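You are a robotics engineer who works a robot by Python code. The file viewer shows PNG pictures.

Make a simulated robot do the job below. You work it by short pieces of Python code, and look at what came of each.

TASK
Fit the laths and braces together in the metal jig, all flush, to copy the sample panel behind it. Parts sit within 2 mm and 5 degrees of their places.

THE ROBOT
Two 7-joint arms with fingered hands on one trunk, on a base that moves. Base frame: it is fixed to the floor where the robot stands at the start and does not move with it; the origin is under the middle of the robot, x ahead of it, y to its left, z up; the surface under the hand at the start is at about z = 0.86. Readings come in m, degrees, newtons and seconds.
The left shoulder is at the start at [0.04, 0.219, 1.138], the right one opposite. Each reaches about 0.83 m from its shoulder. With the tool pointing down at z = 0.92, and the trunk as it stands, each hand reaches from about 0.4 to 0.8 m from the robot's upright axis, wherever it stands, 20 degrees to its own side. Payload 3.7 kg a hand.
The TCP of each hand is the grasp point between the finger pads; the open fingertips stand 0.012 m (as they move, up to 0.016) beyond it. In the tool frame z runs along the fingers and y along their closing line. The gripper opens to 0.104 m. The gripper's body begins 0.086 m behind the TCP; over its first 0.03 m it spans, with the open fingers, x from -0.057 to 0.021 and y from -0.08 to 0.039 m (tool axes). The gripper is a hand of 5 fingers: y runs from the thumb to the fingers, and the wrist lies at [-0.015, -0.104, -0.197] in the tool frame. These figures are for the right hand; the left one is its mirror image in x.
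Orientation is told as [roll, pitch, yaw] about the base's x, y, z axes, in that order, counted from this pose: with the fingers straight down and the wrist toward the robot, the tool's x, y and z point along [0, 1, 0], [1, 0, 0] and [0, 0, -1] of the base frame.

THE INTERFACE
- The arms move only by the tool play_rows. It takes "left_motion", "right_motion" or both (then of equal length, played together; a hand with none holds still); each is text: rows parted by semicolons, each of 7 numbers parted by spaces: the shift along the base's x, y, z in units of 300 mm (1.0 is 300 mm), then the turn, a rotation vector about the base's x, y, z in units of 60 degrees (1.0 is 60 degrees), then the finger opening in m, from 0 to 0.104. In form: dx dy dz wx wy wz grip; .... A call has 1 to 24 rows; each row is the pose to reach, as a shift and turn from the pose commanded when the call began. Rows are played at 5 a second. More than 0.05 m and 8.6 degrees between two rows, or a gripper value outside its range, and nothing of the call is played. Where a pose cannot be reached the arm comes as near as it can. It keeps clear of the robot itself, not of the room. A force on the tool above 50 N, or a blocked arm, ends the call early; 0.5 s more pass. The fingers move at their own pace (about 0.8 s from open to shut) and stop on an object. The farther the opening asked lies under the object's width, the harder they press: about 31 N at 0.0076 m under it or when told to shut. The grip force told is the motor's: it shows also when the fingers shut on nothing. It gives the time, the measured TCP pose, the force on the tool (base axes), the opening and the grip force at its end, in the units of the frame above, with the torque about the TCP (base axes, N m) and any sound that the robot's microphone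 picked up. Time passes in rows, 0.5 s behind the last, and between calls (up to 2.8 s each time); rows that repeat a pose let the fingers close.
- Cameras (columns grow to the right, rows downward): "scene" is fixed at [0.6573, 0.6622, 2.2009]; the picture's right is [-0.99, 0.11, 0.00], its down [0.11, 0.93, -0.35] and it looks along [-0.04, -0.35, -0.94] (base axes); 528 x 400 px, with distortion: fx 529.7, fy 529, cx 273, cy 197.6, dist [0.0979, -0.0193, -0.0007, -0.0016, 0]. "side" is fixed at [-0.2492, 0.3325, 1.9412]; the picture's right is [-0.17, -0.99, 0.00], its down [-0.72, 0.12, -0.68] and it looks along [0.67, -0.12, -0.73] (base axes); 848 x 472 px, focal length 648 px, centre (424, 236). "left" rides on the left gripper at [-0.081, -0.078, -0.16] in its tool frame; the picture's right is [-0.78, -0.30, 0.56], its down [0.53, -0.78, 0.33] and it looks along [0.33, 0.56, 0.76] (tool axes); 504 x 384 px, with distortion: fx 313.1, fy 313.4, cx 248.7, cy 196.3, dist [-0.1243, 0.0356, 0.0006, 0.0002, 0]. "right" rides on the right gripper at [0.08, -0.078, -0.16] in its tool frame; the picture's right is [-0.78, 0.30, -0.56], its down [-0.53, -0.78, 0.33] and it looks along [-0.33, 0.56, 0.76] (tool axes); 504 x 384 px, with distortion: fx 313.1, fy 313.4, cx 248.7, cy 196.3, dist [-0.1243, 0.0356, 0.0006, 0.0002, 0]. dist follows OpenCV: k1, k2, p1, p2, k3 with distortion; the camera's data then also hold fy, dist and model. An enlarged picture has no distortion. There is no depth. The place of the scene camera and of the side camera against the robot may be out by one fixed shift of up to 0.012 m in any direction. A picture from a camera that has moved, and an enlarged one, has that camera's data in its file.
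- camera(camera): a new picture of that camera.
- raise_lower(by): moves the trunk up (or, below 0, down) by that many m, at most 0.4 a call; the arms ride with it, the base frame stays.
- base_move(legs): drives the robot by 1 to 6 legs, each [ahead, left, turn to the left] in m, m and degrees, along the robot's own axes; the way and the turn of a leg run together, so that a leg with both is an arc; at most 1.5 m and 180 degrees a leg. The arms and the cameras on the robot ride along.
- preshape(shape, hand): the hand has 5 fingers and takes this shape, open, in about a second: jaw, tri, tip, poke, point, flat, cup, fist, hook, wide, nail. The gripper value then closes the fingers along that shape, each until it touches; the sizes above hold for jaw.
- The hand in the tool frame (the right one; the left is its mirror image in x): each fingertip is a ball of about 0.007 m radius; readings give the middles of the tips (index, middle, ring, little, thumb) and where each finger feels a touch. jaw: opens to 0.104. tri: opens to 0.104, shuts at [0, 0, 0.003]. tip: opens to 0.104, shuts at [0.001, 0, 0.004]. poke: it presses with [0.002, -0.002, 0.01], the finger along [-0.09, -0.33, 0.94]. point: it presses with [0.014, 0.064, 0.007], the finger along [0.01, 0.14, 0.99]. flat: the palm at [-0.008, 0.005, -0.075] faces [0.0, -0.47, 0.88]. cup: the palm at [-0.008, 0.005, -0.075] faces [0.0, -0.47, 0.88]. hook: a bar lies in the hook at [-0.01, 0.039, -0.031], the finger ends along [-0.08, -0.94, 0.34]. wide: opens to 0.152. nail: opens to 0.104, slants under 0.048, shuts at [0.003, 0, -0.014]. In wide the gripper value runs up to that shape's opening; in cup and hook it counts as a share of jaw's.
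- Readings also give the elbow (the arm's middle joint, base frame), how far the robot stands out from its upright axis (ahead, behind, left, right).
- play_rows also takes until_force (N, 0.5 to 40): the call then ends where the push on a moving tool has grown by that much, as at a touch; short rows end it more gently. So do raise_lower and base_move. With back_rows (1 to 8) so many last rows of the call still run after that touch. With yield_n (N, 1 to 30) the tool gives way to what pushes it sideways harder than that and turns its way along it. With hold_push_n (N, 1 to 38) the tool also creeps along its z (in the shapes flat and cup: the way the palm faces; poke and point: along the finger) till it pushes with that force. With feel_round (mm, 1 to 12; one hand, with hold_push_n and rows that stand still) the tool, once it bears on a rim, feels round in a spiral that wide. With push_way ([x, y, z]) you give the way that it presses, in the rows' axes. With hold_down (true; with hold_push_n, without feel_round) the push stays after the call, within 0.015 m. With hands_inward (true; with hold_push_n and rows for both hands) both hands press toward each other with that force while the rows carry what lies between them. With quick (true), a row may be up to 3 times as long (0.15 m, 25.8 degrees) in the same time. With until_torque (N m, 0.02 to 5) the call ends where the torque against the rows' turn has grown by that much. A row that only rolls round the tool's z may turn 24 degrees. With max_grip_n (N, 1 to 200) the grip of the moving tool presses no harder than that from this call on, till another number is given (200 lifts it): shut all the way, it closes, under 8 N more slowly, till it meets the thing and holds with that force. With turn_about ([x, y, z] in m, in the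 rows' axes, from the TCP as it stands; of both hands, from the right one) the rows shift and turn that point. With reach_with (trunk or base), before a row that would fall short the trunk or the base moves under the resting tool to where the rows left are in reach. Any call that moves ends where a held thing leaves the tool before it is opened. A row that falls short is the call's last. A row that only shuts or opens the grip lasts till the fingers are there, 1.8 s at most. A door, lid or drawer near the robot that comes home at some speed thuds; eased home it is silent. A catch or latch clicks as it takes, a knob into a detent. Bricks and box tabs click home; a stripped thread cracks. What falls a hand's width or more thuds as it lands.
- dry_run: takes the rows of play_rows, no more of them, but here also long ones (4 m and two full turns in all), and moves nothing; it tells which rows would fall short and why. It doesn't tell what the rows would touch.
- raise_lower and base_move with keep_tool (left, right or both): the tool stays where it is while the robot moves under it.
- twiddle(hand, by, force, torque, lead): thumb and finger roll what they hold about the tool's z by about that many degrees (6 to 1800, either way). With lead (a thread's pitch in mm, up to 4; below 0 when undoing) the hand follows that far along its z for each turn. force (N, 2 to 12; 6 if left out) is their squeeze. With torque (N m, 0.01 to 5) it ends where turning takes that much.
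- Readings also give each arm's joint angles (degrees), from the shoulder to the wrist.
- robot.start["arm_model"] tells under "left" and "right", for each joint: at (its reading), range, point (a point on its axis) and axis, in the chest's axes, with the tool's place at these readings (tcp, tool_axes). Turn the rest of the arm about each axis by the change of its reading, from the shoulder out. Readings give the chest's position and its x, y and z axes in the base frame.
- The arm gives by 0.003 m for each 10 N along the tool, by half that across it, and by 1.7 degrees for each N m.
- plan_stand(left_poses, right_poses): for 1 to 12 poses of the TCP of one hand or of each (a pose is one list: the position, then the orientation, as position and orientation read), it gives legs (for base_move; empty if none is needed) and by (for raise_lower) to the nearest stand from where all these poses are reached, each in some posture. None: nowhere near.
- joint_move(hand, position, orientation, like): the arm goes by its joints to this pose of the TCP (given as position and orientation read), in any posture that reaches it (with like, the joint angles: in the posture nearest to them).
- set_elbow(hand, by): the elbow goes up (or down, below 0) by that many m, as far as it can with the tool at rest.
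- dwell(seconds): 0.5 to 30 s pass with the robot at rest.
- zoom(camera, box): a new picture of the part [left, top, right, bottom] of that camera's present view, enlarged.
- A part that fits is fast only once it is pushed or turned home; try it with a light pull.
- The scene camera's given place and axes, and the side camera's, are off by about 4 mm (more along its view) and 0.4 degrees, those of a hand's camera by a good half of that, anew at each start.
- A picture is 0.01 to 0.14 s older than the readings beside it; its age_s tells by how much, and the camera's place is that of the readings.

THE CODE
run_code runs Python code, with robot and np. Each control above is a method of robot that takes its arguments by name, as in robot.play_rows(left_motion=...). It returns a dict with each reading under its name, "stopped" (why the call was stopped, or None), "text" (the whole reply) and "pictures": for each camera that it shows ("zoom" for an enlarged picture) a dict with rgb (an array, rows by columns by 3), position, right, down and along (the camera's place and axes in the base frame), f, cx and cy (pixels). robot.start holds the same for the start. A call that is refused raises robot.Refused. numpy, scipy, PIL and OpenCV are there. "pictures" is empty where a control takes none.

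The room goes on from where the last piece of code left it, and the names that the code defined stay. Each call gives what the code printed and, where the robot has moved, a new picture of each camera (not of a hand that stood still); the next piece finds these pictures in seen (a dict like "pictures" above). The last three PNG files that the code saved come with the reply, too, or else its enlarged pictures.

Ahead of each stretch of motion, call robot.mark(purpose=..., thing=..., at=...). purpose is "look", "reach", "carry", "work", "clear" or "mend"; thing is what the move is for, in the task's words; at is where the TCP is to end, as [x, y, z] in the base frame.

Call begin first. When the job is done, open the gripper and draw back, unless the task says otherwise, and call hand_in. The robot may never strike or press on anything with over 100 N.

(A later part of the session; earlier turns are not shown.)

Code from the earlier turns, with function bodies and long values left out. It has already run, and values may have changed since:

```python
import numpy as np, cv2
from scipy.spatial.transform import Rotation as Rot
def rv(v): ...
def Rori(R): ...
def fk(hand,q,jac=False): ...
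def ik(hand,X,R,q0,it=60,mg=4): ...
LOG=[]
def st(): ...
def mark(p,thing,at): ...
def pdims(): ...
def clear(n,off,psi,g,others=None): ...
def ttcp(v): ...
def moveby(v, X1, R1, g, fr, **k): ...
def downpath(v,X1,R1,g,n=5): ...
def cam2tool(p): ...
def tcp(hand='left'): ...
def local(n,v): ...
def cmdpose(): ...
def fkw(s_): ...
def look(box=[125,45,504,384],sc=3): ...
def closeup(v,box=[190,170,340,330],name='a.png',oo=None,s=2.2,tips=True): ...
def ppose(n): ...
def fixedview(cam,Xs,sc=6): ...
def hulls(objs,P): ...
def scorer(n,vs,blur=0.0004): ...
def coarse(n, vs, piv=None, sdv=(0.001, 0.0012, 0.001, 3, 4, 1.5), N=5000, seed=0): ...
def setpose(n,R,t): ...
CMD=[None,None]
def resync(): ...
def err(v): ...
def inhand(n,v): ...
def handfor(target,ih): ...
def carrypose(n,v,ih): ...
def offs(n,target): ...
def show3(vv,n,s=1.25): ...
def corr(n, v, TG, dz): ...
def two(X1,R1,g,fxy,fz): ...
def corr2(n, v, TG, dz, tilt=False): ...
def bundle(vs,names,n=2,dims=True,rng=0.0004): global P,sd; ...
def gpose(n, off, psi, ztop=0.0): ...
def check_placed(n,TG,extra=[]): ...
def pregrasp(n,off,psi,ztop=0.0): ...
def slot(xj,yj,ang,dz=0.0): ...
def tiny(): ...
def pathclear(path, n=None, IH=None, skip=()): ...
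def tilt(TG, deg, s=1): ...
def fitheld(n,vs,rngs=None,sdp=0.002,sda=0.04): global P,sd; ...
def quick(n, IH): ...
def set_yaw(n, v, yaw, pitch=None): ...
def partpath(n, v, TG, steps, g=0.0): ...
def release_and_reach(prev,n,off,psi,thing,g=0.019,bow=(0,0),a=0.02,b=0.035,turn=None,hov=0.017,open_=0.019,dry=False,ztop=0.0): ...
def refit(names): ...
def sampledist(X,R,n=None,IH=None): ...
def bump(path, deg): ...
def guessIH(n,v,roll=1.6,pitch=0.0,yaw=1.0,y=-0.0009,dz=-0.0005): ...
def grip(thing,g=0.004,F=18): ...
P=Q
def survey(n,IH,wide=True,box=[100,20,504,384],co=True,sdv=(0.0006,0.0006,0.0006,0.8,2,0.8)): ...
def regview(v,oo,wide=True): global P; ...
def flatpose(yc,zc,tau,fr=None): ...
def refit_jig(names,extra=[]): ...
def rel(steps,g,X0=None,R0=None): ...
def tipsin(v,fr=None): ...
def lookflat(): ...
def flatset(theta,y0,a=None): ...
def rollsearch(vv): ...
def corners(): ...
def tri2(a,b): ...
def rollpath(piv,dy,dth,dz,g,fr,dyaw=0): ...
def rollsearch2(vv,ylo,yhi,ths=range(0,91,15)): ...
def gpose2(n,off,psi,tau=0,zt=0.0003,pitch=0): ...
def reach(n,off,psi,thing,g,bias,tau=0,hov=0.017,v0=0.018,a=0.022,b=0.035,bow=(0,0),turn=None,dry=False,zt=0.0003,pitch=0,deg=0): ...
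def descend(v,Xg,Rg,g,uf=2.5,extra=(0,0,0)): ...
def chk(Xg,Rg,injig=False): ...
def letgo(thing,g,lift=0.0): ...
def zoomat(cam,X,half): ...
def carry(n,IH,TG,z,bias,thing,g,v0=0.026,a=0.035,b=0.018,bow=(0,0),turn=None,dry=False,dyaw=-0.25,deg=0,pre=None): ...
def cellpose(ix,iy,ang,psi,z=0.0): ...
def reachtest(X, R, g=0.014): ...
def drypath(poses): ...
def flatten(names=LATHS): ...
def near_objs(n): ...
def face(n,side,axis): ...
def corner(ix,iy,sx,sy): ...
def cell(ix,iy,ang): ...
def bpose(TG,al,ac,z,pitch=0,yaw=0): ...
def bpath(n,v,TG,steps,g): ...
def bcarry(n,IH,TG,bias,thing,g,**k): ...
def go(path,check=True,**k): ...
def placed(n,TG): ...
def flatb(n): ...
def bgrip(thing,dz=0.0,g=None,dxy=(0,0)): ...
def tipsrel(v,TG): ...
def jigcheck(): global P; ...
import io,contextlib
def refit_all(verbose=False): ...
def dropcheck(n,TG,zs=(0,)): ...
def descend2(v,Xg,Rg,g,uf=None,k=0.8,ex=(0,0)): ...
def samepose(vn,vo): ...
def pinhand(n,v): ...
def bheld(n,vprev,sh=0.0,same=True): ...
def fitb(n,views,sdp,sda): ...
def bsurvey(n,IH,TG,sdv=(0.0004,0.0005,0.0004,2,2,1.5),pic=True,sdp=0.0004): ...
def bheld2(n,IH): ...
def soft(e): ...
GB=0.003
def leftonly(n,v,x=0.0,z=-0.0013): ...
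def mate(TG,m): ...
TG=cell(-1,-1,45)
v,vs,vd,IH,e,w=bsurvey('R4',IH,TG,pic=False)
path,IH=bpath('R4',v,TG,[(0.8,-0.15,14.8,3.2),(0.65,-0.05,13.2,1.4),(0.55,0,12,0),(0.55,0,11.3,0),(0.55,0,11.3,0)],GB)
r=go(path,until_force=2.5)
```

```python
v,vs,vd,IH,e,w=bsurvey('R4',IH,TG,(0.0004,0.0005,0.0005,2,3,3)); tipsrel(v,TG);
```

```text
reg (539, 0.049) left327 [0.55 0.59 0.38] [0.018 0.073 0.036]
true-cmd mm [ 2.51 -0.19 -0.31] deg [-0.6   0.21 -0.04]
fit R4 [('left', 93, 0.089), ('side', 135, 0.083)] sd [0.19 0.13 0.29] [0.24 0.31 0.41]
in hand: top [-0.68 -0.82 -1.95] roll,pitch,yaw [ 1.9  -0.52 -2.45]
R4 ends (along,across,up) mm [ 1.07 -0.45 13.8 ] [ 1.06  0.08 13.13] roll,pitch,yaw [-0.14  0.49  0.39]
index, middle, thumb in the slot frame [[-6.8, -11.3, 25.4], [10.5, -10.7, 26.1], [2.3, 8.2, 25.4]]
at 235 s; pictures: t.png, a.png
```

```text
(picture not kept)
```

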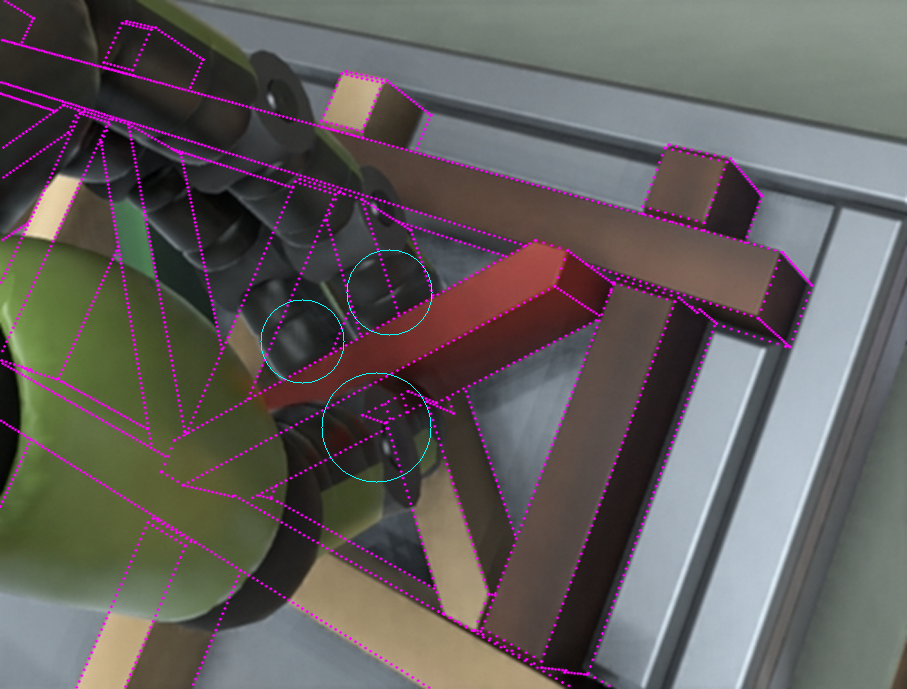

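```python
X0,R0=CMD; X1=X0+TG[0]@np.array([-0.55,0.2,0])/1000
go([(X1,R0,GB)]*2,check=False)
```

```text
t 235.7 stop None pos [0.4738, 0.2101, 0.9147] [-0.7, -1.7, -35.8] F [0.6, -0.3, -0.6] w 0.0046 grip 6.9 q [39.8, 125.3, -68.8, 125.4, 134.6, -23.9, -47.4] chest [0.0996, -0.1556, 1.1324]
   | left_touch: [[-0.0092, 0.0038, 0.0044], [0.0087, 0.0033, 0.0034], -, -, [-0.0009, -0.0029, 0.003]]
at 236 s; pictures: scene, side
```

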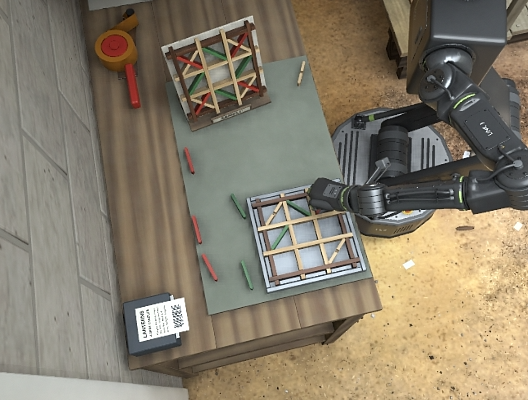

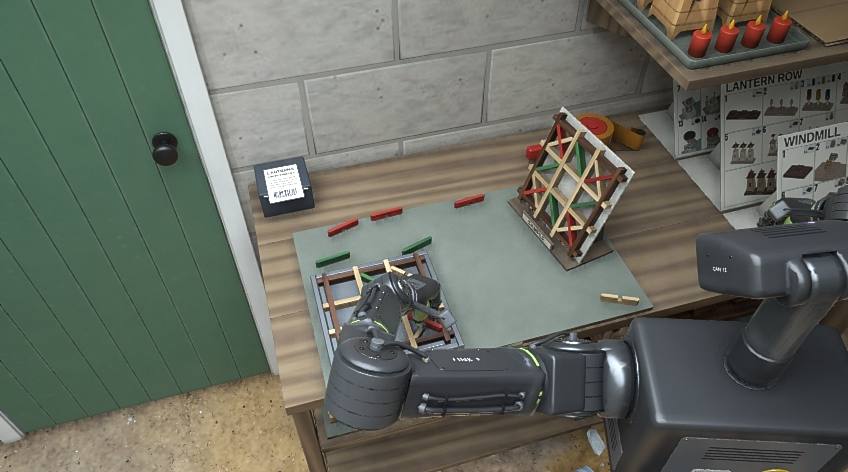

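```python
v,vs,vd,IH,e,w=bsurvey('R4',IH,TG,(0.0003,0.0003,0.0003,1,1,1),pic=False)
```

```text
reg (540, 0.081) left330 [ 0.74  0.33 -0.54] [ 0.055  0.026 -0.023]
true-cmd mm [ 1.77 -1.02 -0.03] deg [-0.22  0.21 -0.07]
fit R4 [('left', 91, 0.051), ('side', 147, 0.068)] sd [0.19 0.1  0.28] [0.18 0.3  0.33]
in hand: top [-0.94 -1.09 -2.42] roll,pitch,yaw [ 1.49 -0.31 -2.24]
R4 ends (along,across,up) mm [-0.84 -0.1  14.47] [-0.85  0.67 13.93] roll,pitch,yaw [-0.32  0.39  0.56]
at 236 s; pictures: t.png
```

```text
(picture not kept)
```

```python
X0,R0=CMD; X1=X0+TG[0]@np.array([0.65,-0.1,0])/1000
go([(X1,R0,GB)]*3+[(X1,R0,0.015)],check=False)
```

```text
t 237.3 stop None pos [0.4736, 0.2103, 0.9148] [-0.7, -1.7, -35.8] F [-0.2, 0.0, 0.8] w 0.0136 grip 0.0 q [39.9, 125.3, -68.8, 125.4, 134.6, -24.0, -47.4] chest [0.0995, -0.1556, 1.1324]
   | left_mean force: [0.04, 0.02, 0.45]
   | left_touch: [-, -, -, -, [-0.0018, -0.018, 0.0128]]
   | right_mean force: [0.02, -0.16, 0.14]
at 237 s; pictures: scene, left, side
```

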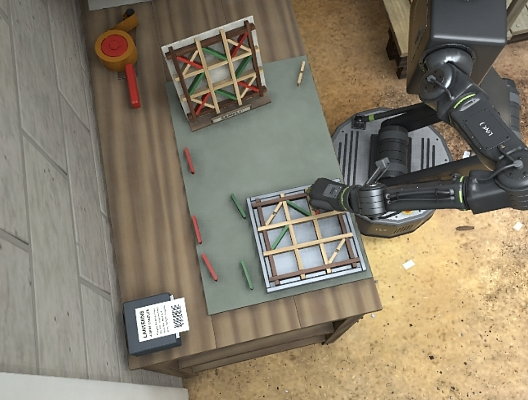

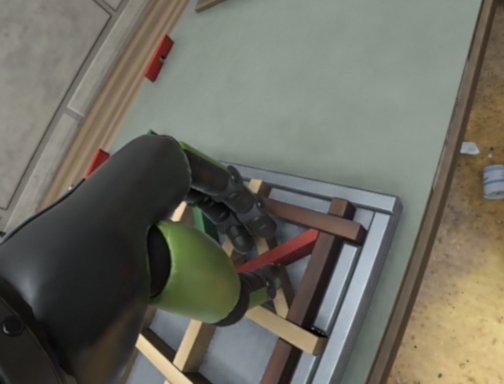

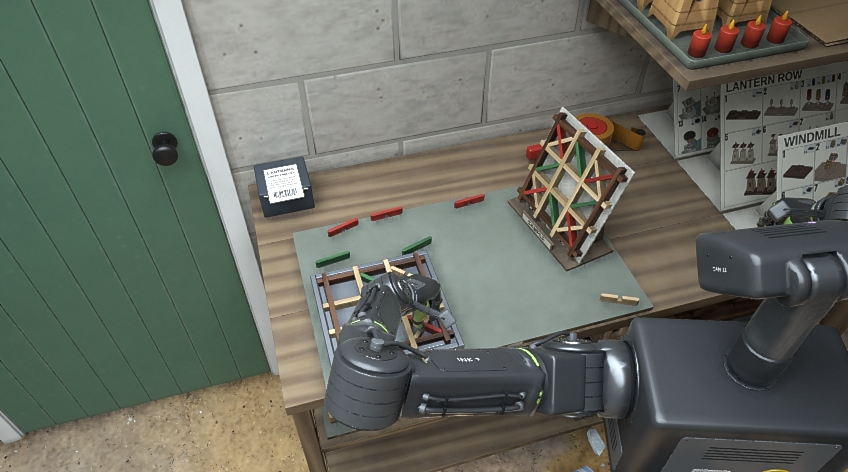

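```python
v,e=dropcheck('R4',TG,(0,4,8.3,12))
```

```text
reg (556, 0.068) left333 [ 0.74  0.33 -0.58] [ 0.055  0.022 -0.017]
true-cmd mm [ 1.04 -1.22  0.1 ] deg [-0.21  0.22 -0.05]
[(115, 4), (104, 0), (65, 12), (57, 8.3)]
fit R4 [('left', 65, 0.135), ('scene', 35, 0.257), ('side', 108, 0.183)] sd [0.16 0.14 0.22] [0.21 0.38 0.39]
R4 ends (along,across,up) mm [-0.02  1.09  2.41] [-0.04  2.02  3.47] roll,pitch,yaw [-1.58 -0.79  0.68]
at 237 s; pictures: t.png, a.png
```

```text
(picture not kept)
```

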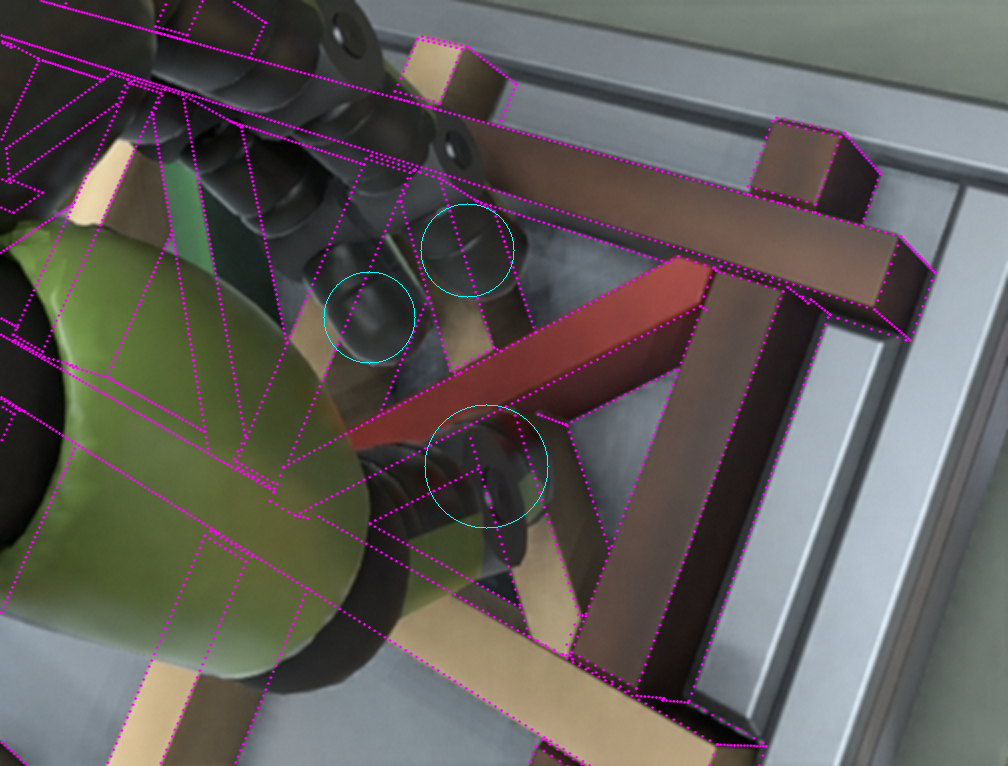

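```python
placed('R4',TG); YAWG=0.0
for bow,turn in[((0,0),None),((0.03,0),None),((0.05,0),None),((0.03,0),(0.4,1)),((0.06,0),(0.4,1))]:
    buf=io.StringIO()
    with contextlib.redirect_stdout(buf): path=reach('W4',0.0175,-19,'light brace',0.018,(0.5,-0.3,0.5),tau=-3,v0=0.006,a=0.025,b=0.025,hov=0.016,zt=-0.0003,dry=True,bow=bow,turn=turn)
    t_=buf.getvalue(); print(bow,turn,len(path),t_.split('\n')[1],'|',t_[t_.rindex(' 0.018\n')+7:][:260].replace('\n',' '),min(sampledist(X,R) for X,R,g in path))
```

```text
(0, 0) None 13 clear W2:2 R4:10 R4:15 jig:29 :99 :99 :99 :99 :99 :99 W4:17 W4:15 :99 | left hand would fall short: row 5, 6, 7, 8, 9, 10, 11, 12, 13 (row 5: joint 4 at its end (1 is at the shoulder); short by 0.017 m and 1.0 degrees; another posture of the arm reaches the last pose; with reach_with the robot looks for a place from which the rows 49
(0.03, 0) None 13 clear W2:2 R4:10 UD2:15 jig:29 :99 :99 :99 :99 :99 :99 :99 :99 :99 | left hand would fall short: row 6, 7, 8, 9, 10, 11, 12, 13 (row 6: joint 2, 4, 5 at its end (1 is at the shoulder); short by 0.012 m and 1.0 degrees; another posture of the arm reaches the last pose; with reach_with the robot looks for a place from which the r 45
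(0.05, 0) None 14 clear W2:2 R4:10 UD2:15 jig:28 :99 :99 :99 :99 :99 :99 :99 :99 :99 :99 | left hand would fall short: row 7, 8, 9, 10, 11, 12, 13, 14 (row 7: joint 2, 5 at its end (1 is at the shoulder); short by 0.031 m and 2.0 degrees; another posture of the arm reaches the last pose; with reach_with the robot looks for a place from which the row 37
(0.03, 0) (0.4, 1) 13 clear W2:2 R4:10 UD2:15 jig:29 :99 :99 :99 :99 :99 :99 :99 :99 :99 | left hand would fall short: row 7, 8, 9, 10, 11, 12, 13 (row 7: joint 2, 5 at its end (1 is at the shoulder); short by 0.033 m and 3.0 degrees; another posture of the arm reaches the last pose; with reach_with the robot looks for a place from which the rows ar 45
(0.06, 0) (0.4, 1) 14 clear W2:2 R4:10 UD2:15 jig:28 :99 :99 :99 :99 :99 :99 :99 :99 :99 :99 | left hand would fall short: row 7, 8, 9, 10, 11, 12, 13, 14 (row 7: joint 2, 5 at its end (1 is at the shoulder); short by 0.011 m and 1.0 degrees; another posture of the arm reaches the last pose; with reach_with the robot looks for a place from which the row 34
at 237 s; pictures: scene, side
```

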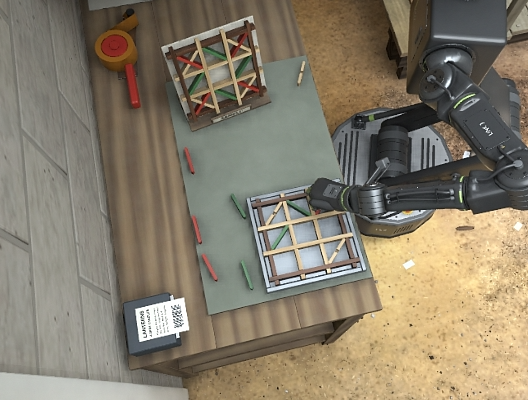

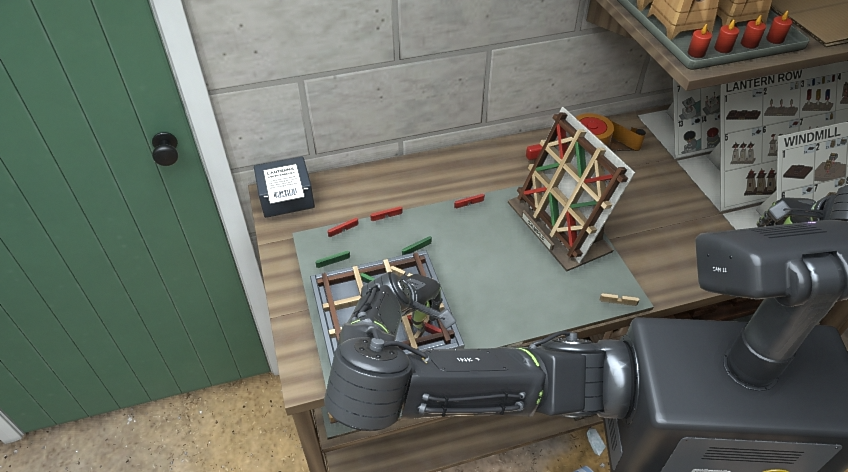

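```python
def tryreach(*a,**k):
    buf=io.StringIO()
    with contextlib.redirect_stdout(buf): path=reach(*a,dry=True,**k)
    t_=buf.getvalue(); i=t_.find('every row'); j=t_.find('left hand would')
    return path,(t_[i:i+21] if i>=0 else t_[j:j+170]),t_.split('\n')[1]
for bow,dg in[((0.03,0),-15),((0.03,0),-30),((0.06,0),-15),((0.06,0),-30),((0.0,0),-30),((0.08,0),0),((0.1,0),0),((0.06,0),15),((0.08,0),15)]:
    path,t_,c_=tryreach('W4',0.0175,-19,'light brace',0.018,(0.5,-0.3,0.5),tau=-3,v0=0.006,a=0.025,b=0.025,hov=0.016,zt=-0.0003,bow=bow,deg=dg)
    print(bow,dg,len(path),t_,min(sampledist(X,R) for X,R,g in path))
print(st()['left_joint angles'],st()['left_elbow'])
for l in LOG:
    p_=l.get('left_position')
    if p_ and p_[1]<-0.03: print(l['time_s'],p_,l['left_orientation'],l['left_joint angles'],l['left_elbow'])
```

```text
(0.03, 0) -15 13 left hand would fall short: row 8, 9, 10, 11, 12, 13 (row 8: joint 2, 5 at its end (1 is at the shoulder); short by 0.043 m and 4.0 degrees; another posture of the arm re 45
(0.03, 0) -30 13 left hand would fall short: row 12, 13 (row 12: joint 1, 2 at its end (1 is at the shoulder); short by 0.011 m and 3.0 degrees; another posture of the arm reaches the las 44
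(0.06, 0) -15 14 every row is in reach 33
(0.06, 0) -30 14 every row is in reach 33
(0.0, 0) -30 13 left hand would fall short: row 12, 13 (row 12: joint 1, 2 at its end (1 is at the shoulder); short by 0.012 m and 3.0 degrees; another posture of the arm reaches the las 49
(0.08, 0) 0 14 left hand would fall short: row 7, 8, 9, 10, 11, 12, 13, 14 (row 7: joint 2, 5 at its end (1 is at the shoulder); short by 0.03 m and 1.0 degrees; another posture of the  25
(0.1, 0) 0 15 left hand would fall short: row 7, 8, 9, 10, 11, 12, 13, 14, 15 (row 7: joint 2, 5 at its end (1 is at the shoulder); short by 0.008 m and 1.0 degrees; another posture of 15
(0.06, 0) 15 14 left hand would fall short: row 6, 7, 8, 9, 10, 11, 12, 13, 14 (row 6: joint 2, 5 at its end (1 is at the shoulder); short by 0.041 m and 4.0 degrees; another posture of  35
(0.08, 0) 15 14 left hand would fall short: row 6, 7, 8, 9, 10, 11, 12, 13, 14 (row 6: joint 2, 5 at its end (1 is at the shoulder); short by 0.041 m and 4.0 degrees; another posture of  25
[39.9, 125.3, -68.8, 125.4, 134.6, -24.0, -47.4] [0.1478, 0.3331, 1.2628]
56.9 [0.5312, -0.0799, 0.907] [0.1, -0.2, 8.3] [63.3, 44.3, -68.1, 135.1, 39.5, -112.2, 94.2] [0.4468, 0.2043, 1.031]
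58.0 [0.532, -0.0791, 0.8896] [0.3, 0.3, 7.8] [64.5, 45.8, -73.4, 134.3, 38.5, -107.9, 96.0] [0.4447, 0.2084, 1.0393]
59.1 [0.5321, -0.0792, 0.8899] [0.3, 0.3, 7.8] [64.5, 45.8, -73.4, 134.3, 38.5, -107.9, 96.0] [0.4447, 0.2084, 1.0393]
at 237 s; pictures: scene, side
```

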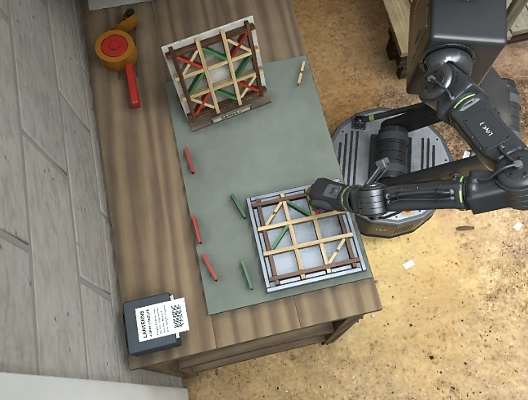

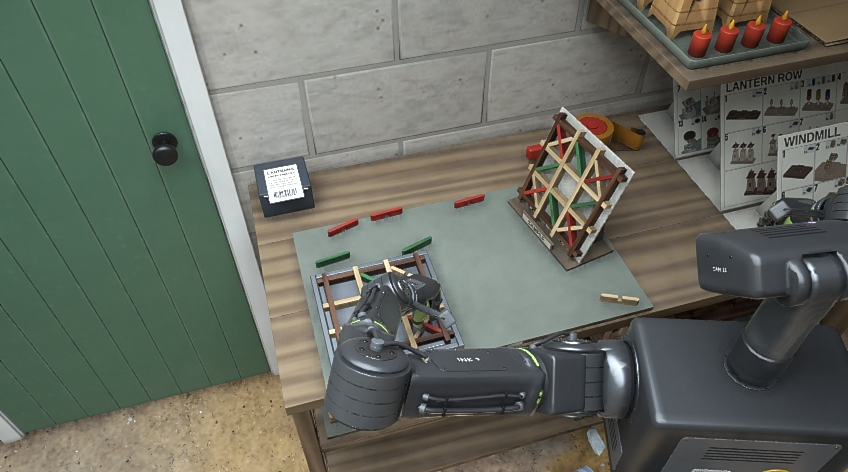

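```python
def simpath(path,q0=None,show=True):
    q=np.array(st()['left_joint angles'] if q0 is None else q0,float); Cp=np.array(st()['chest position']); Ca=np.array(st()['chest axes']); out=[]
    X0,R0=CMD
    for X,R,g in path:
        w=Rot.from_matrix(R@R0.T).as_rotvec()
        for f in(0.25,0.5,0.75,1):
            Xi=X0+(X-X0)*f; Ri=rv(w*f)@R0
            q,e_,pt=ik('left',Ca.T@(Xi-Cp),Ca.T@Ri,q,mg=0.5)
        X0,R0=X,R; el=Cp+Ca@pt[3]; out.append(q.copy())
        if show: print(np.round(X,3),round(Rori(R)[2]),np.round(q).astype(int),'elbow',np.round(el,2),'err',round(e_*1000,1))
    return out
Cp=np.array(st()['chest position']); Ca=np.array(st()['chest axes']); print(Cp+Ca@fk('left',st()['left_joint angles'])[0],CMD[0])
for bow,dg in[((0.06,0),-15),((0.06,0),-30)]:
    path,t_,c_=tryreach('W4',0.0175,-19,'light brace',0.018,(0.5,-0.3,0.5),tau=-3,v0=0.006,a=0.025,b=0.025,hov=0.016,zt=-0.0003,bow=bow,deg=dg)
    print(bow,dg,t_); simpath(path)
```

```text
[0.2726 0.3357 0.9179] [0.4735 0.2108 0.9148]
(0.06, 0) -15 every row is in reach
[0.475 0.208 0.924] -36 [-43 117  27 111 122 -30 -29] elbow [0.14 0.36 1.23] err 0.0
[0.486 0.19  0.929] -37 [-45 120  30 111 123 -29 -28] elbow [0.15 0.36 1.24] err 0.1
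[0.502 0.161 0.932] -39 [-48 126  33 110 125 -27 -27] elbow [0.18 0.35 1.25] err 0.0
[0.517 0.124 0.934] -42 [-51 132  35 109 126 -24 -24] elbow [0.21 0.33 1.26] err 0.0
[0.529 0.087 0.934] -43 [-52 139  37 109 127 -20 -20] elbow [0.24 0.31 1.27] err 0.0
[0.536 0.048 0.934] -44 [-51 146  36 110 126 -16 -14] elbow [0.27 0.28 1.29] err 0.0
[0.539 0.009 0.933] -42 [-58 146  47 111  98 -21  15] elbow [0.28 0.28 1.27] err 0.0
[ 0.537 -0.031  0.931] -40 [-66 146  58 113  79 -29  36] elbow [0.3  0.28 1.24] err 5.9
[ 0.53  -0.069  0.929] -36 [-66 146  59 119  65 -30  54] elbow [0.3  0.28 1.24] err 30.2
[ 0.519 -0.107  0.926] -31 [-66 146  60 124  56 -32  69] elbow [0.3  0.28 1.24] err 56.0
[ 0.506 -0.139  0.922] -26 [-66 146  61 128  50 -34  79] elbow [0.3  0.28 1.24] err 79.9
[ 0.495 -0.162  0.917] -23 [-66 146  61 130  47 -36  86] elbow [0.3  0.28 1.24] err 98.5
[ 0.487 -0.177  0.913] -20 [-66 146  61 132  46 -36  90] elbow [0.3  0.28 1.24] err 111.2
[ 0.484 -0.181  0.906] -20 [-66 146  62 130  51 -33  85] elbow [0.3  0.28 1.24] err 117.8
(0.06, 0) -30 every row is in reach
[0.475 0.208 0.924] -36 [-43 117  27 111 122 -30 -29] elbow [0.14 0.36 1.23] err 0.0
[0.486 0.19  0.929] -39 [-47 119  32 110 125 -31 -32] elbow [0.15 0.36 1.24] err 0.1
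[0.502 0.161 0.932] -45 [-52 124  38 107 129 -32 -36] elbow [0.18 0.35 1.24] err 0.0
[0.517 0.124 0.934] -51 [-57 129  43 105 133 -32 -40] elbow [0.21 0.34 1.24] err 0.0
[0.529 0.087 0.934] -56 [-60 135  47 103 135 -32 -41] elbow [0.24 0.32 1.24] err 0.0
[0.536 0.048 0.934] -58 [-61 141  48 103 135 -30 -39] elbow [0.27 0.3  1.25] err 0.2
[0.539 0.009 0.933] -57 [-61 146  48 104 132 -25 -30] elbow [0.29 0.28 1.26] err 0.0
[ 0.537 -0.031  0.931] -54 [-66 146  57 109 106 -26  -2] elbow [0.3  0.28 1.24] err 7.0
[ 0.53  -0.069  0.929] -48 [-66 146  58 116  81 -24  29] elbow [0.3  0.28 1.24] err 27.6
[ 0.519 -0.107  0.926] -39 [-66 146  59 122  61 -27  57] elbow [0.3  0.28 1.24] err 52.0
[ 0.506 -0.139  0.922] -31 [-66 146  60 127  51 -31  74] elbow [0.3  0.28 1.24] err 76.7
[ 0.495 -0.162  0.917] -25 [-66 146  61 130  47 -34  84] elbow [0.3  0.28 1.24] err 96.8
[ 0.487 -0.177  0.913] -21 [-66 146  61 132  46 -36  89] elbow [0.3  0.28 1.24] err 110.8
[ 0.484 -0.181  0.906] -20 [-66 146  62 130  51 -33  85] elbow [0.3  0.28 1.24] err 117.8
at 237 s; pictures: scene, side
```

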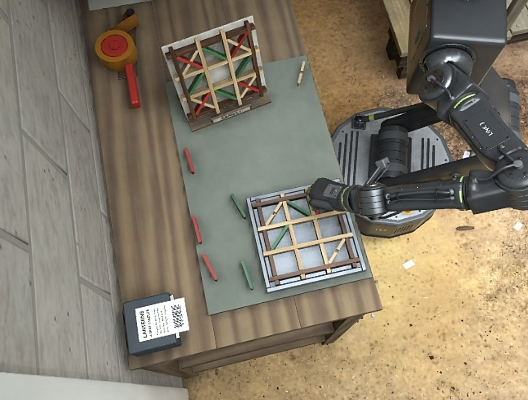

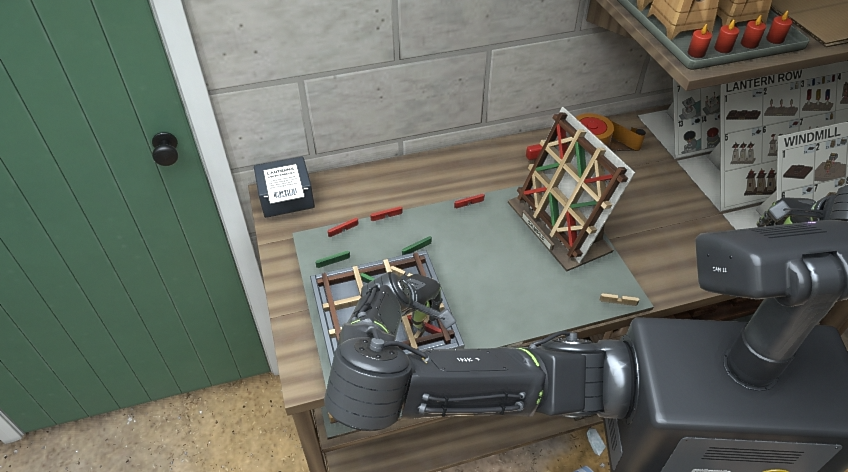

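```python
import inspect
from PIL import Image
r1=robot.camera(camera='scene'); r2=robot.camera(camera='side')
a=r1['pictures']['scene']['rgb']; b=r2['pictures']['side']['rgb']
Image.fromarray(a).resize((1056,800)).save('s1.png'); Image.fromarray(b).resize((1272,708)).save('s2.png')
print({k:np.round(v,4) for k,v in P.items() if k[0] in 'WGR'})
```

```text
{'R1.x': np.float64(0.7808), 'R1.y': np.float64(0.3428), 'R1.a': np.float64(1.964), 'R2.x': np.float64(0.8069), 'R2.y': np.float64(0.2402), 'R2.a': np.float64(1.7459), 'R3.x': np.float64(0.815), 'R3.y': np.float64(0.042), 'R3.a': np.float64(1.7656), 'R4.x': np.float64(0.4741), 'R4.y': np.float64(0.2096), 'R4.a': np.float64(0.8951), 'G1.x': np.float64(0.6891), 'G1.y': np.float64(0.3731), 'G1.a': np.float64(1.8087), 'G2.x': np.float64(0.6952), 'G2.y': np.float64(0.1878), 'G2.a': np.float64(1.9727), 'G3.x': np.float64(0.5978), 'G3.y': np.float64(0.29), 'G3.a': np.float64(0.8872), 'G4.x': np.float64(0.5396), 'G4.y': np.float64(0.2173), 'G4.a': np.float64(-0.6859), 'W1.x': np.float64(0.4589), 'W1.y': np.float64(0.3411), 'W1.a': np.float64(0.8889), 'W2.x': np.float64(0.4743), 'W2.y': np.float64(0.21), 'W2.a': np.float64(-0.6727), 'W3.x': np.float64(0.6054), 'W3.y': np.float64(0.2248), 'W3.a': np.float64(0.9035), 'W4.x': np.float64(0.4777), 'W4.y': np.float64(-0.197), 'W4.a': np.float64(1.2329), 'W1.z': np.float64(-0.0002), 'W1.rx': np.int64(0), 'W1.ry': np.int64(0), 'G4.rx': np.int64(0), 'G4.ry': np.int64(0), 'G4.z': np.float64(-0.0002), 'W2.rx': np.int64(0), 'W2.ry': np.int64(0), 'W2.z': np.float64(-0.0002), 'W3.rx': np.int64(0), 'W3.ry': np.int64(0), 'W3.z': np.float64(-0.0002), 'G3.rx': np.int64(0), 'G3.ry': np.int64(0), 'G3.z': np.float64(-0.0002), 'R4.rx': np.float64(0.0), 'R4.ry': np.float64(0.0), 'R4.z': np.float64(-0.0002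)}
at 237 s; pictures: s1.png, s2.png
```

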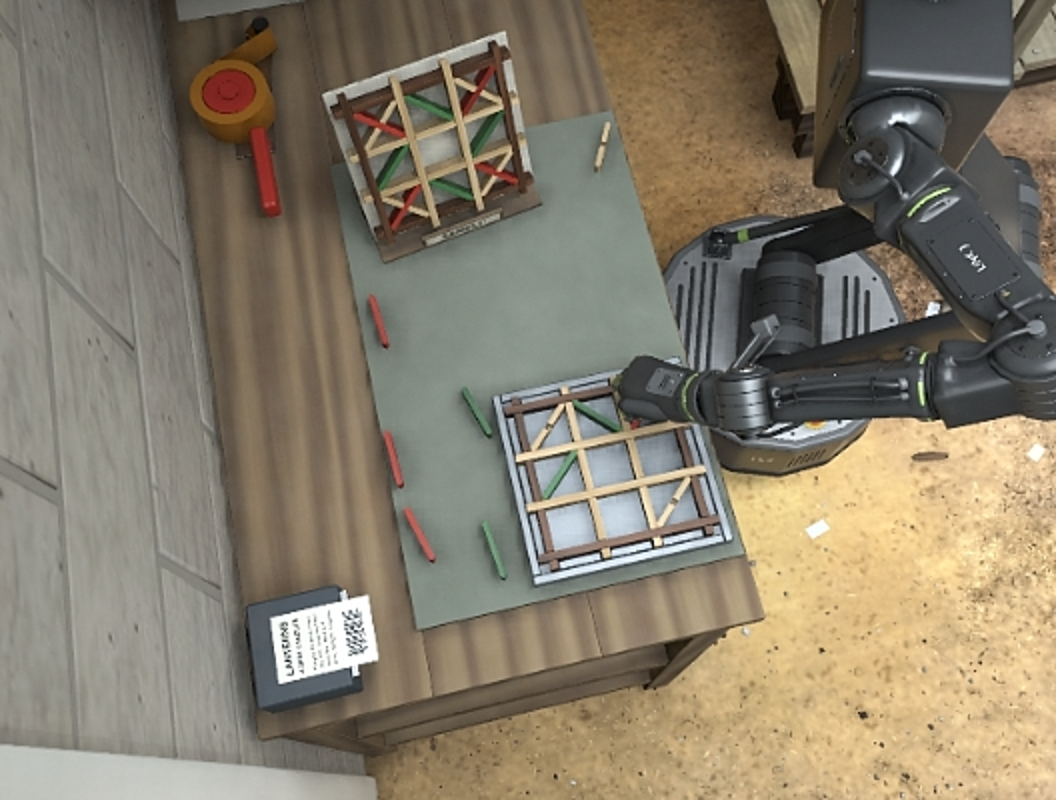

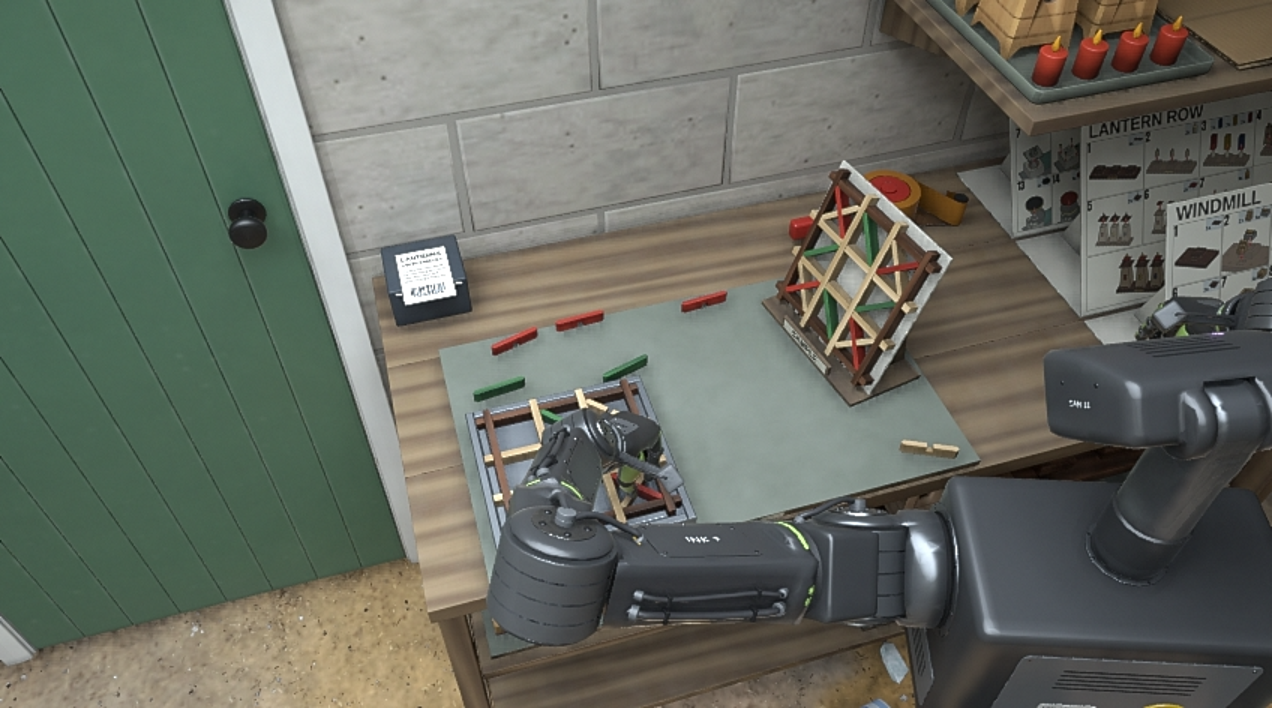

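```python
for bow,deg in [((0.06,0),-15),((0.05,0),-10),((0.06,0),0)]:
    print(bow,deg)
    p=reach('W4',0.0175,-19,'light brace',0.018,(0.5,-0.3,0.5),tau=-3,v0=0.006,a=0.025,b=0.025,hov=0.016,zt=-0.0003,bow=bow,deg=deg,dry=True)
    print([sampledist(X,R) for X,R,g in p])
```

```text
(0.06, 0) -15
14 rows
clear W2:2 R4:10 UD2:15 jig:28 :99 :99 :99 :99 :99 :99 :99 :99 :99 :99
[0.4753 0.208  0.9242] [ -0.4  -1.8 -35.7] 0.015
[0.4864 0.1897 0.9292] [ -0.4  -1.9 -37.2] 0.015
[0.5018 0.1605 0.9322] [ -0.4  -2.  -39.4] 0.015
[0.5172 0.1243 0.9339] [ -0.3  -2.1 -41.7] 0.0152
[0.5289 0.0867 0.9344] [ -0.3  -2.2 -43.2] 0.0157
[0.5363 0.048  0.9341] [ -0.2  -2.3 -43.6] 0.0162
[0.5389 0.0087 0.933 ] [ -0.2  -2.4 -42.5] 0.0166
[ 0.5368 -0.0307  0.9313] [ -0.1  -2.5 -39.8] 0.0171
[ 0.53   -0.0694  0.9289] [ -0.1  -2.7 -35.9] 0.0175
[ 0.5188 -0.107   0.9256] [ -0.1  -2.8 -31. ] 0.018
[ 0.5058 -0.139   0.9217] [ -0.   -2.9 -26.3] 0.018
[ 0.4945 -0.162   0.9174] [ -0.   -2.9 -22.6] 0.018
[ 0.4865 -0.1766  0.9126] [ -0.   -3.  -20.3] 0.018
[ 0.4842 -0.1806  0.9063] [  0.   -3.  -19.7] 0.018
every row is in reach
left fingertips at the last pose, as now bent (base frame): [[0.496, -0.194, 0.903], [0.501, -0.177, 0.903], [0.486, -0.154, 0.971], [0.489, -0.143, 0.977], [0.47, -0.175, 0.902]]
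[307, 287, 256, 220, 185, 149, 115, 82, 55, 37, 33, 40, 47, 49]
(0.05, 0) -10
14 rows
clear W2:2 R4:10 UD2:15 jig:28 :99 :99 :99 :99 :99 :99 :99 :99 :99 :99
[0.475  0.2081 0.9242] [ -0.4  -1.8 -35.7] 0.015
[0.4845 0.1893 0.9292] [ -0.4  -1.9 -36.5] 0.015
[0.4977 0.1596 0.9323] [ -0.4  -2.  -37.6] 0.015
[0.5107 0.1231 0.9339] [ -0.3  -2.1 -38.6] 0.0152
[0.5204 0.0856 0.9344] [ -0.3  -2.2 -39.1] 0.0157
[0.5266 0.0473 0.9341] [ -0.2  -2.3 -38.7] 0.0162
[0.529  0.0086 0.933 ] [ -0.2  -2.4 -37.5] 0.0166
[ 0.5274 -0.0302  0.9314] [ -0.1  -2.5 -35.2] 0.0171
[ 0.522  -0.0685  0.929 ] [ -0.1  -2.7 -32.1] 0.0175
[ 0.513  -0.1061  0.9257] [ -0.1  -2.8 -28.4] 0.018
[ 0.5023 -0.1383  0.9218] [ -0.   -2.9 -24.7] 0.018
[ 0.4928 -0.1617  0.9175] [ -0.   -2.9 -21.9] 0.018
[ 0.4861 -0.1765  0.9126] [ -0.   -3.  -20.2] 0.018
[ 0.4842 -0.1806  0.9063] [  0.   -3.  -19.7] 0.018
left hand would fall short: row 8, 9, 10, 11, 12, 13, 14 (row 8: joint 2, 5 at its end (1 is at the shoulder); short by 0.031 m and 2.0 degrees; another posture of the arm reaches the last pose; with reach_with the robot looks for a place from which the rows are in reach)
left fingertips at the last pose, as now bent (base frame): [[0.496, -0.194, 0.903], [0.501, -0.177, 0.903], [0.486, -0.154, 0.
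[307, 288, 258, 222, 188, 153, 117, 86, 60, 41, 37, 42, 48, 49]
(0.06, 0) 0
14 rows
clear W2:2 R4:10 UD2:15 jig:28 :99 :99 :99 :99 :99 :99 :99 :99 :99 :99
[0.4753 0.208  0.9242] [ -0.4  -1.8 -35.7] 0.015
[0.4864 0.1897 0.9292] [ -0.4  -1.9 -35. ] 0.015
[0.5018 0.1605 0.9322] [ -0.4  -2.  -33.7] 0.015
[0.5172 0.1243 0.9339] [ -0.3  -2.1 -32.3] 0.0152
[0.5289 0.0867 0.9344] [ -0.3  -2.2 -30.7] 0.0157
[0.5363 0.048  0.9341] [ -0.2  -2.3 -29.1] 0.0162
[0.5389 0.0087 0.933 ] [ -0.2  -2.4 -27.5] 0.0166
[ 0.5368 -0.0307  0.9313] [ -0.1  -2.5 -25.9] 0.0171
[ 0.53   -0.0694  0.9289] [ -0.1  -2.7 -24.3] 0.0175
[ 0.5188 -0.107   0.9256] [ -0.1  -2.8 -22.7] 0.018
[ 0.5058 -0.139   0.9217] [ -0.   -2.9 -21.4] 0.018
[ 0.4945 -0.162   0.9174] [ -0.   -2.9 -20.4] 0.018
[ 0.4865 -0.1766  0.9126] [ -0.   -3.  -19.8] 0.018
[ 0.4842 -0.1806  0.9063] [  0.   -3.  -19.7] 0.018
left hand would fall short: row 7, 8, 9, 10, 11, 12, 13, 14 (row 7: joint 2, 5 at its end (1 is at the shoulder); short by 0.031 m and 2.0 degrees; another posture of the arm reaches the last pose; with reach_with the robot looks for a place from which the rows are in reach)
left fingertips at the last pose, as now bent (base frame): [[0.496, -0.194, 0.903], [0.501, -0.177, 0.903], [0.486, -0.154,
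[307, 287, 257, 221, 185, 150, 115, 82, 56, 35, 34, 41, 47, 49]
at 237 s; pictures: scene, side
```

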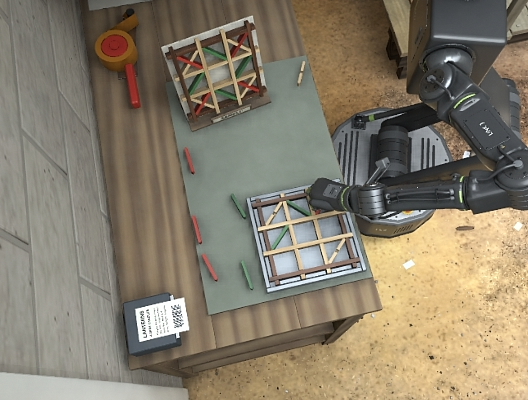

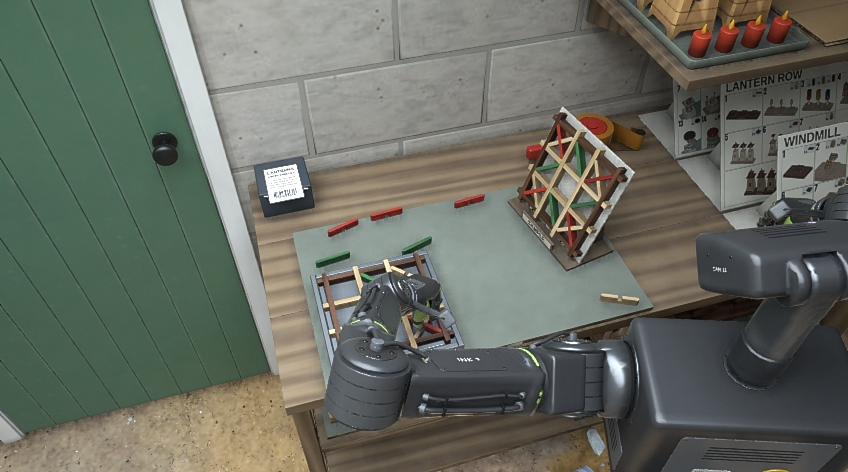

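```python
print(np.degrees(P['G1.a']))
for kw in [dict(),dict(bow=(0,-0.02))]:
    p=reach('G1',0.0,14,'green brace',0.017,(1.0,-1.0,0.6),tau=-3,v0=0.007,a=0.025,b=0.03,hov=0.016,zt=-0.0002,dry=True,**kw)
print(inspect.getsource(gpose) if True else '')
```

```text
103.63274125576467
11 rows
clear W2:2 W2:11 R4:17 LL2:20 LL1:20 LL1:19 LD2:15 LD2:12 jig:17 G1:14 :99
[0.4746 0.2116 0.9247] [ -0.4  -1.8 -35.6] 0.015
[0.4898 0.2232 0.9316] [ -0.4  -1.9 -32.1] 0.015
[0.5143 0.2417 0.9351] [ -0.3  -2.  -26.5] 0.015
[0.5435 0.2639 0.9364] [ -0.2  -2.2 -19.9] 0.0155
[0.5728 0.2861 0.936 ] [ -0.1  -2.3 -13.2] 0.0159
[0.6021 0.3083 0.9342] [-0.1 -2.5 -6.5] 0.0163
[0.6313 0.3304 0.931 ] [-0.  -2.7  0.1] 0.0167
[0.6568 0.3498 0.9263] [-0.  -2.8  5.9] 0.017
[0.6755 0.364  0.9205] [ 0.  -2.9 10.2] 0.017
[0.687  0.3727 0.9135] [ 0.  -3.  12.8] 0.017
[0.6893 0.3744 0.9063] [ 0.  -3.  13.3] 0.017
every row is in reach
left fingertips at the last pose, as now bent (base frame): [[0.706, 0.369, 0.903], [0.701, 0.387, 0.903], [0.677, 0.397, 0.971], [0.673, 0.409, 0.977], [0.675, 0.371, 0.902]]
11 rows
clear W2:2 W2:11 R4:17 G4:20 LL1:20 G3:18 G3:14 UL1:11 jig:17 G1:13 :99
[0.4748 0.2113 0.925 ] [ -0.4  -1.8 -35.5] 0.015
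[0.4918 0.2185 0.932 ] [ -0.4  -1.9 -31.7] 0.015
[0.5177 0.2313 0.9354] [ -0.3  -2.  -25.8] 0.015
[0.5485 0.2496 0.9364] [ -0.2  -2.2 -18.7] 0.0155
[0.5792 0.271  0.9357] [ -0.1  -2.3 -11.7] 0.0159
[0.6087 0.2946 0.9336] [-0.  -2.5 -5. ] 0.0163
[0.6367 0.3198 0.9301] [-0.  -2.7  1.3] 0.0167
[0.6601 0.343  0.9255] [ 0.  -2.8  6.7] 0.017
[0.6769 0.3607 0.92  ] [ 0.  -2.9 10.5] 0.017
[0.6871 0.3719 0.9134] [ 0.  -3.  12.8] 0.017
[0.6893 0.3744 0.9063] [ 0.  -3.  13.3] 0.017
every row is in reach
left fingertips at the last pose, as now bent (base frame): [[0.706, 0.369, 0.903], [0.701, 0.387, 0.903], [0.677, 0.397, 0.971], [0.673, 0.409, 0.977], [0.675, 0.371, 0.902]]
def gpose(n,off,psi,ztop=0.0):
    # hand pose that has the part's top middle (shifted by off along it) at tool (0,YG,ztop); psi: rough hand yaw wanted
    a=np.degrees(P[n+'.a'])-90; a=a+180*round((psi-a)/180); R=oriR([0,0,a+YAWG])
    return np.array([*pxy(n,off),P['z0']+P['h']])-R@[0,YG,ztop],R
at 237 s; pictures: scene, side
```

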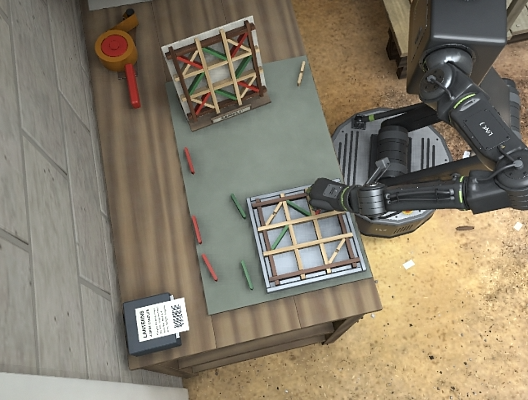

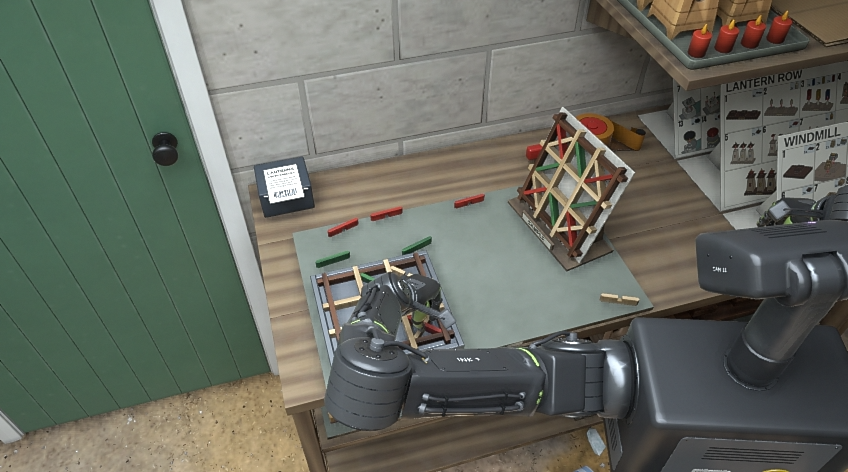

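```python
n='G1'
Xg,Rg=reach(n,0.0,14,'green brace',0.017,(1.0,-1.0,0.6),tau=-3,v0=0.007,a=0.025,b=0.03,hov=0.016,zt=-0.0002)
refit_all()
```

```text
11 rows
clear W2:2 W2:11 R4:17 LL2:20 LL1:20 LL1:19 LD2:15 LD2:12 jig:17 G1:14 :99
t 240.2 stop None pos [0.6908, 0.3751, 0.9049] [0.2, -2.8, 12.9] F [0.5, -0.1, -0.1] w 0.0159 grip 0.0 q [-28.6, 121.0, -19.7, 78.0, 135.4, -13.6, 1.8] chest [0.1012, -0.1539, 1.1314]
G4 ends (along,across,up) mm [-0.67  0.88  0.22] [-0.68 -0.11  0.16] roll,pitch,yaw [ 0.49  0.04 -0.73]
W2 ends (along,across,up) mm [-0.71  0.64 -0.24] [-0.71  1.21 -0.08] roll,pitch,yaw [ 0.13 -0.11  0.42]
W1 ends (along,across,up) mm [0.5  0.33 0.01] [ 0.5  -0.16  0.03] roll,pitch,yaw [ 0.06 -0.02 -0.36]
W3 ends (along,across,up) mm [0.39 0.24 0.26] [0.38 0.48 0.01] roll,pitch,yaw [-0.03  0.18  0.17]
G3 ends (along,across,up) mm [ 0.    0.56 -0.02] [-0.01 -0.86 -0.08] roll,pitch,yaw [-0.01  0.04 -1.05]
R4 ends (along,across,up) mm [ 0.5   0.19 -0.09] [ 0.5  -0.01 -0.51] roll,pitch,yaw [-0.11  0.31 -0.14]
lath end heights {'LD1': [-0.1, -0.1], 'LL2': [-0.3, -0.3], 'LL1': [-0.3, -0.4], 'LD2': [-0.2, -0.5], 'UL1': [-0.4, -0.5], 'UD1': [-0.1, -0.2], 'UL2': [-0.4, -0.3], 'UD2': [-0.1, -0.3]}
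at 240 s; pictures: scene, left, side, t.png
```

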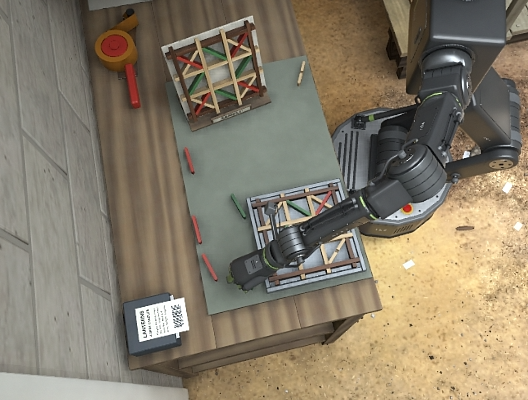

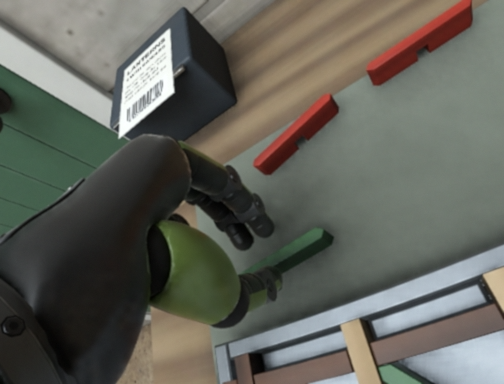

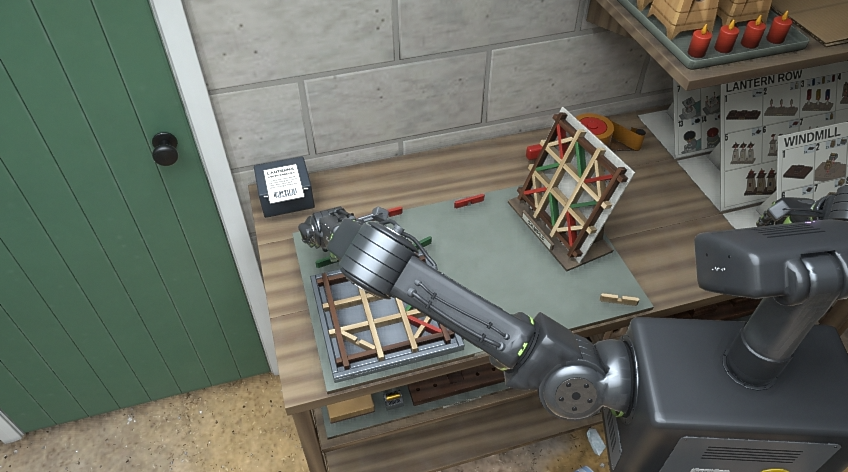

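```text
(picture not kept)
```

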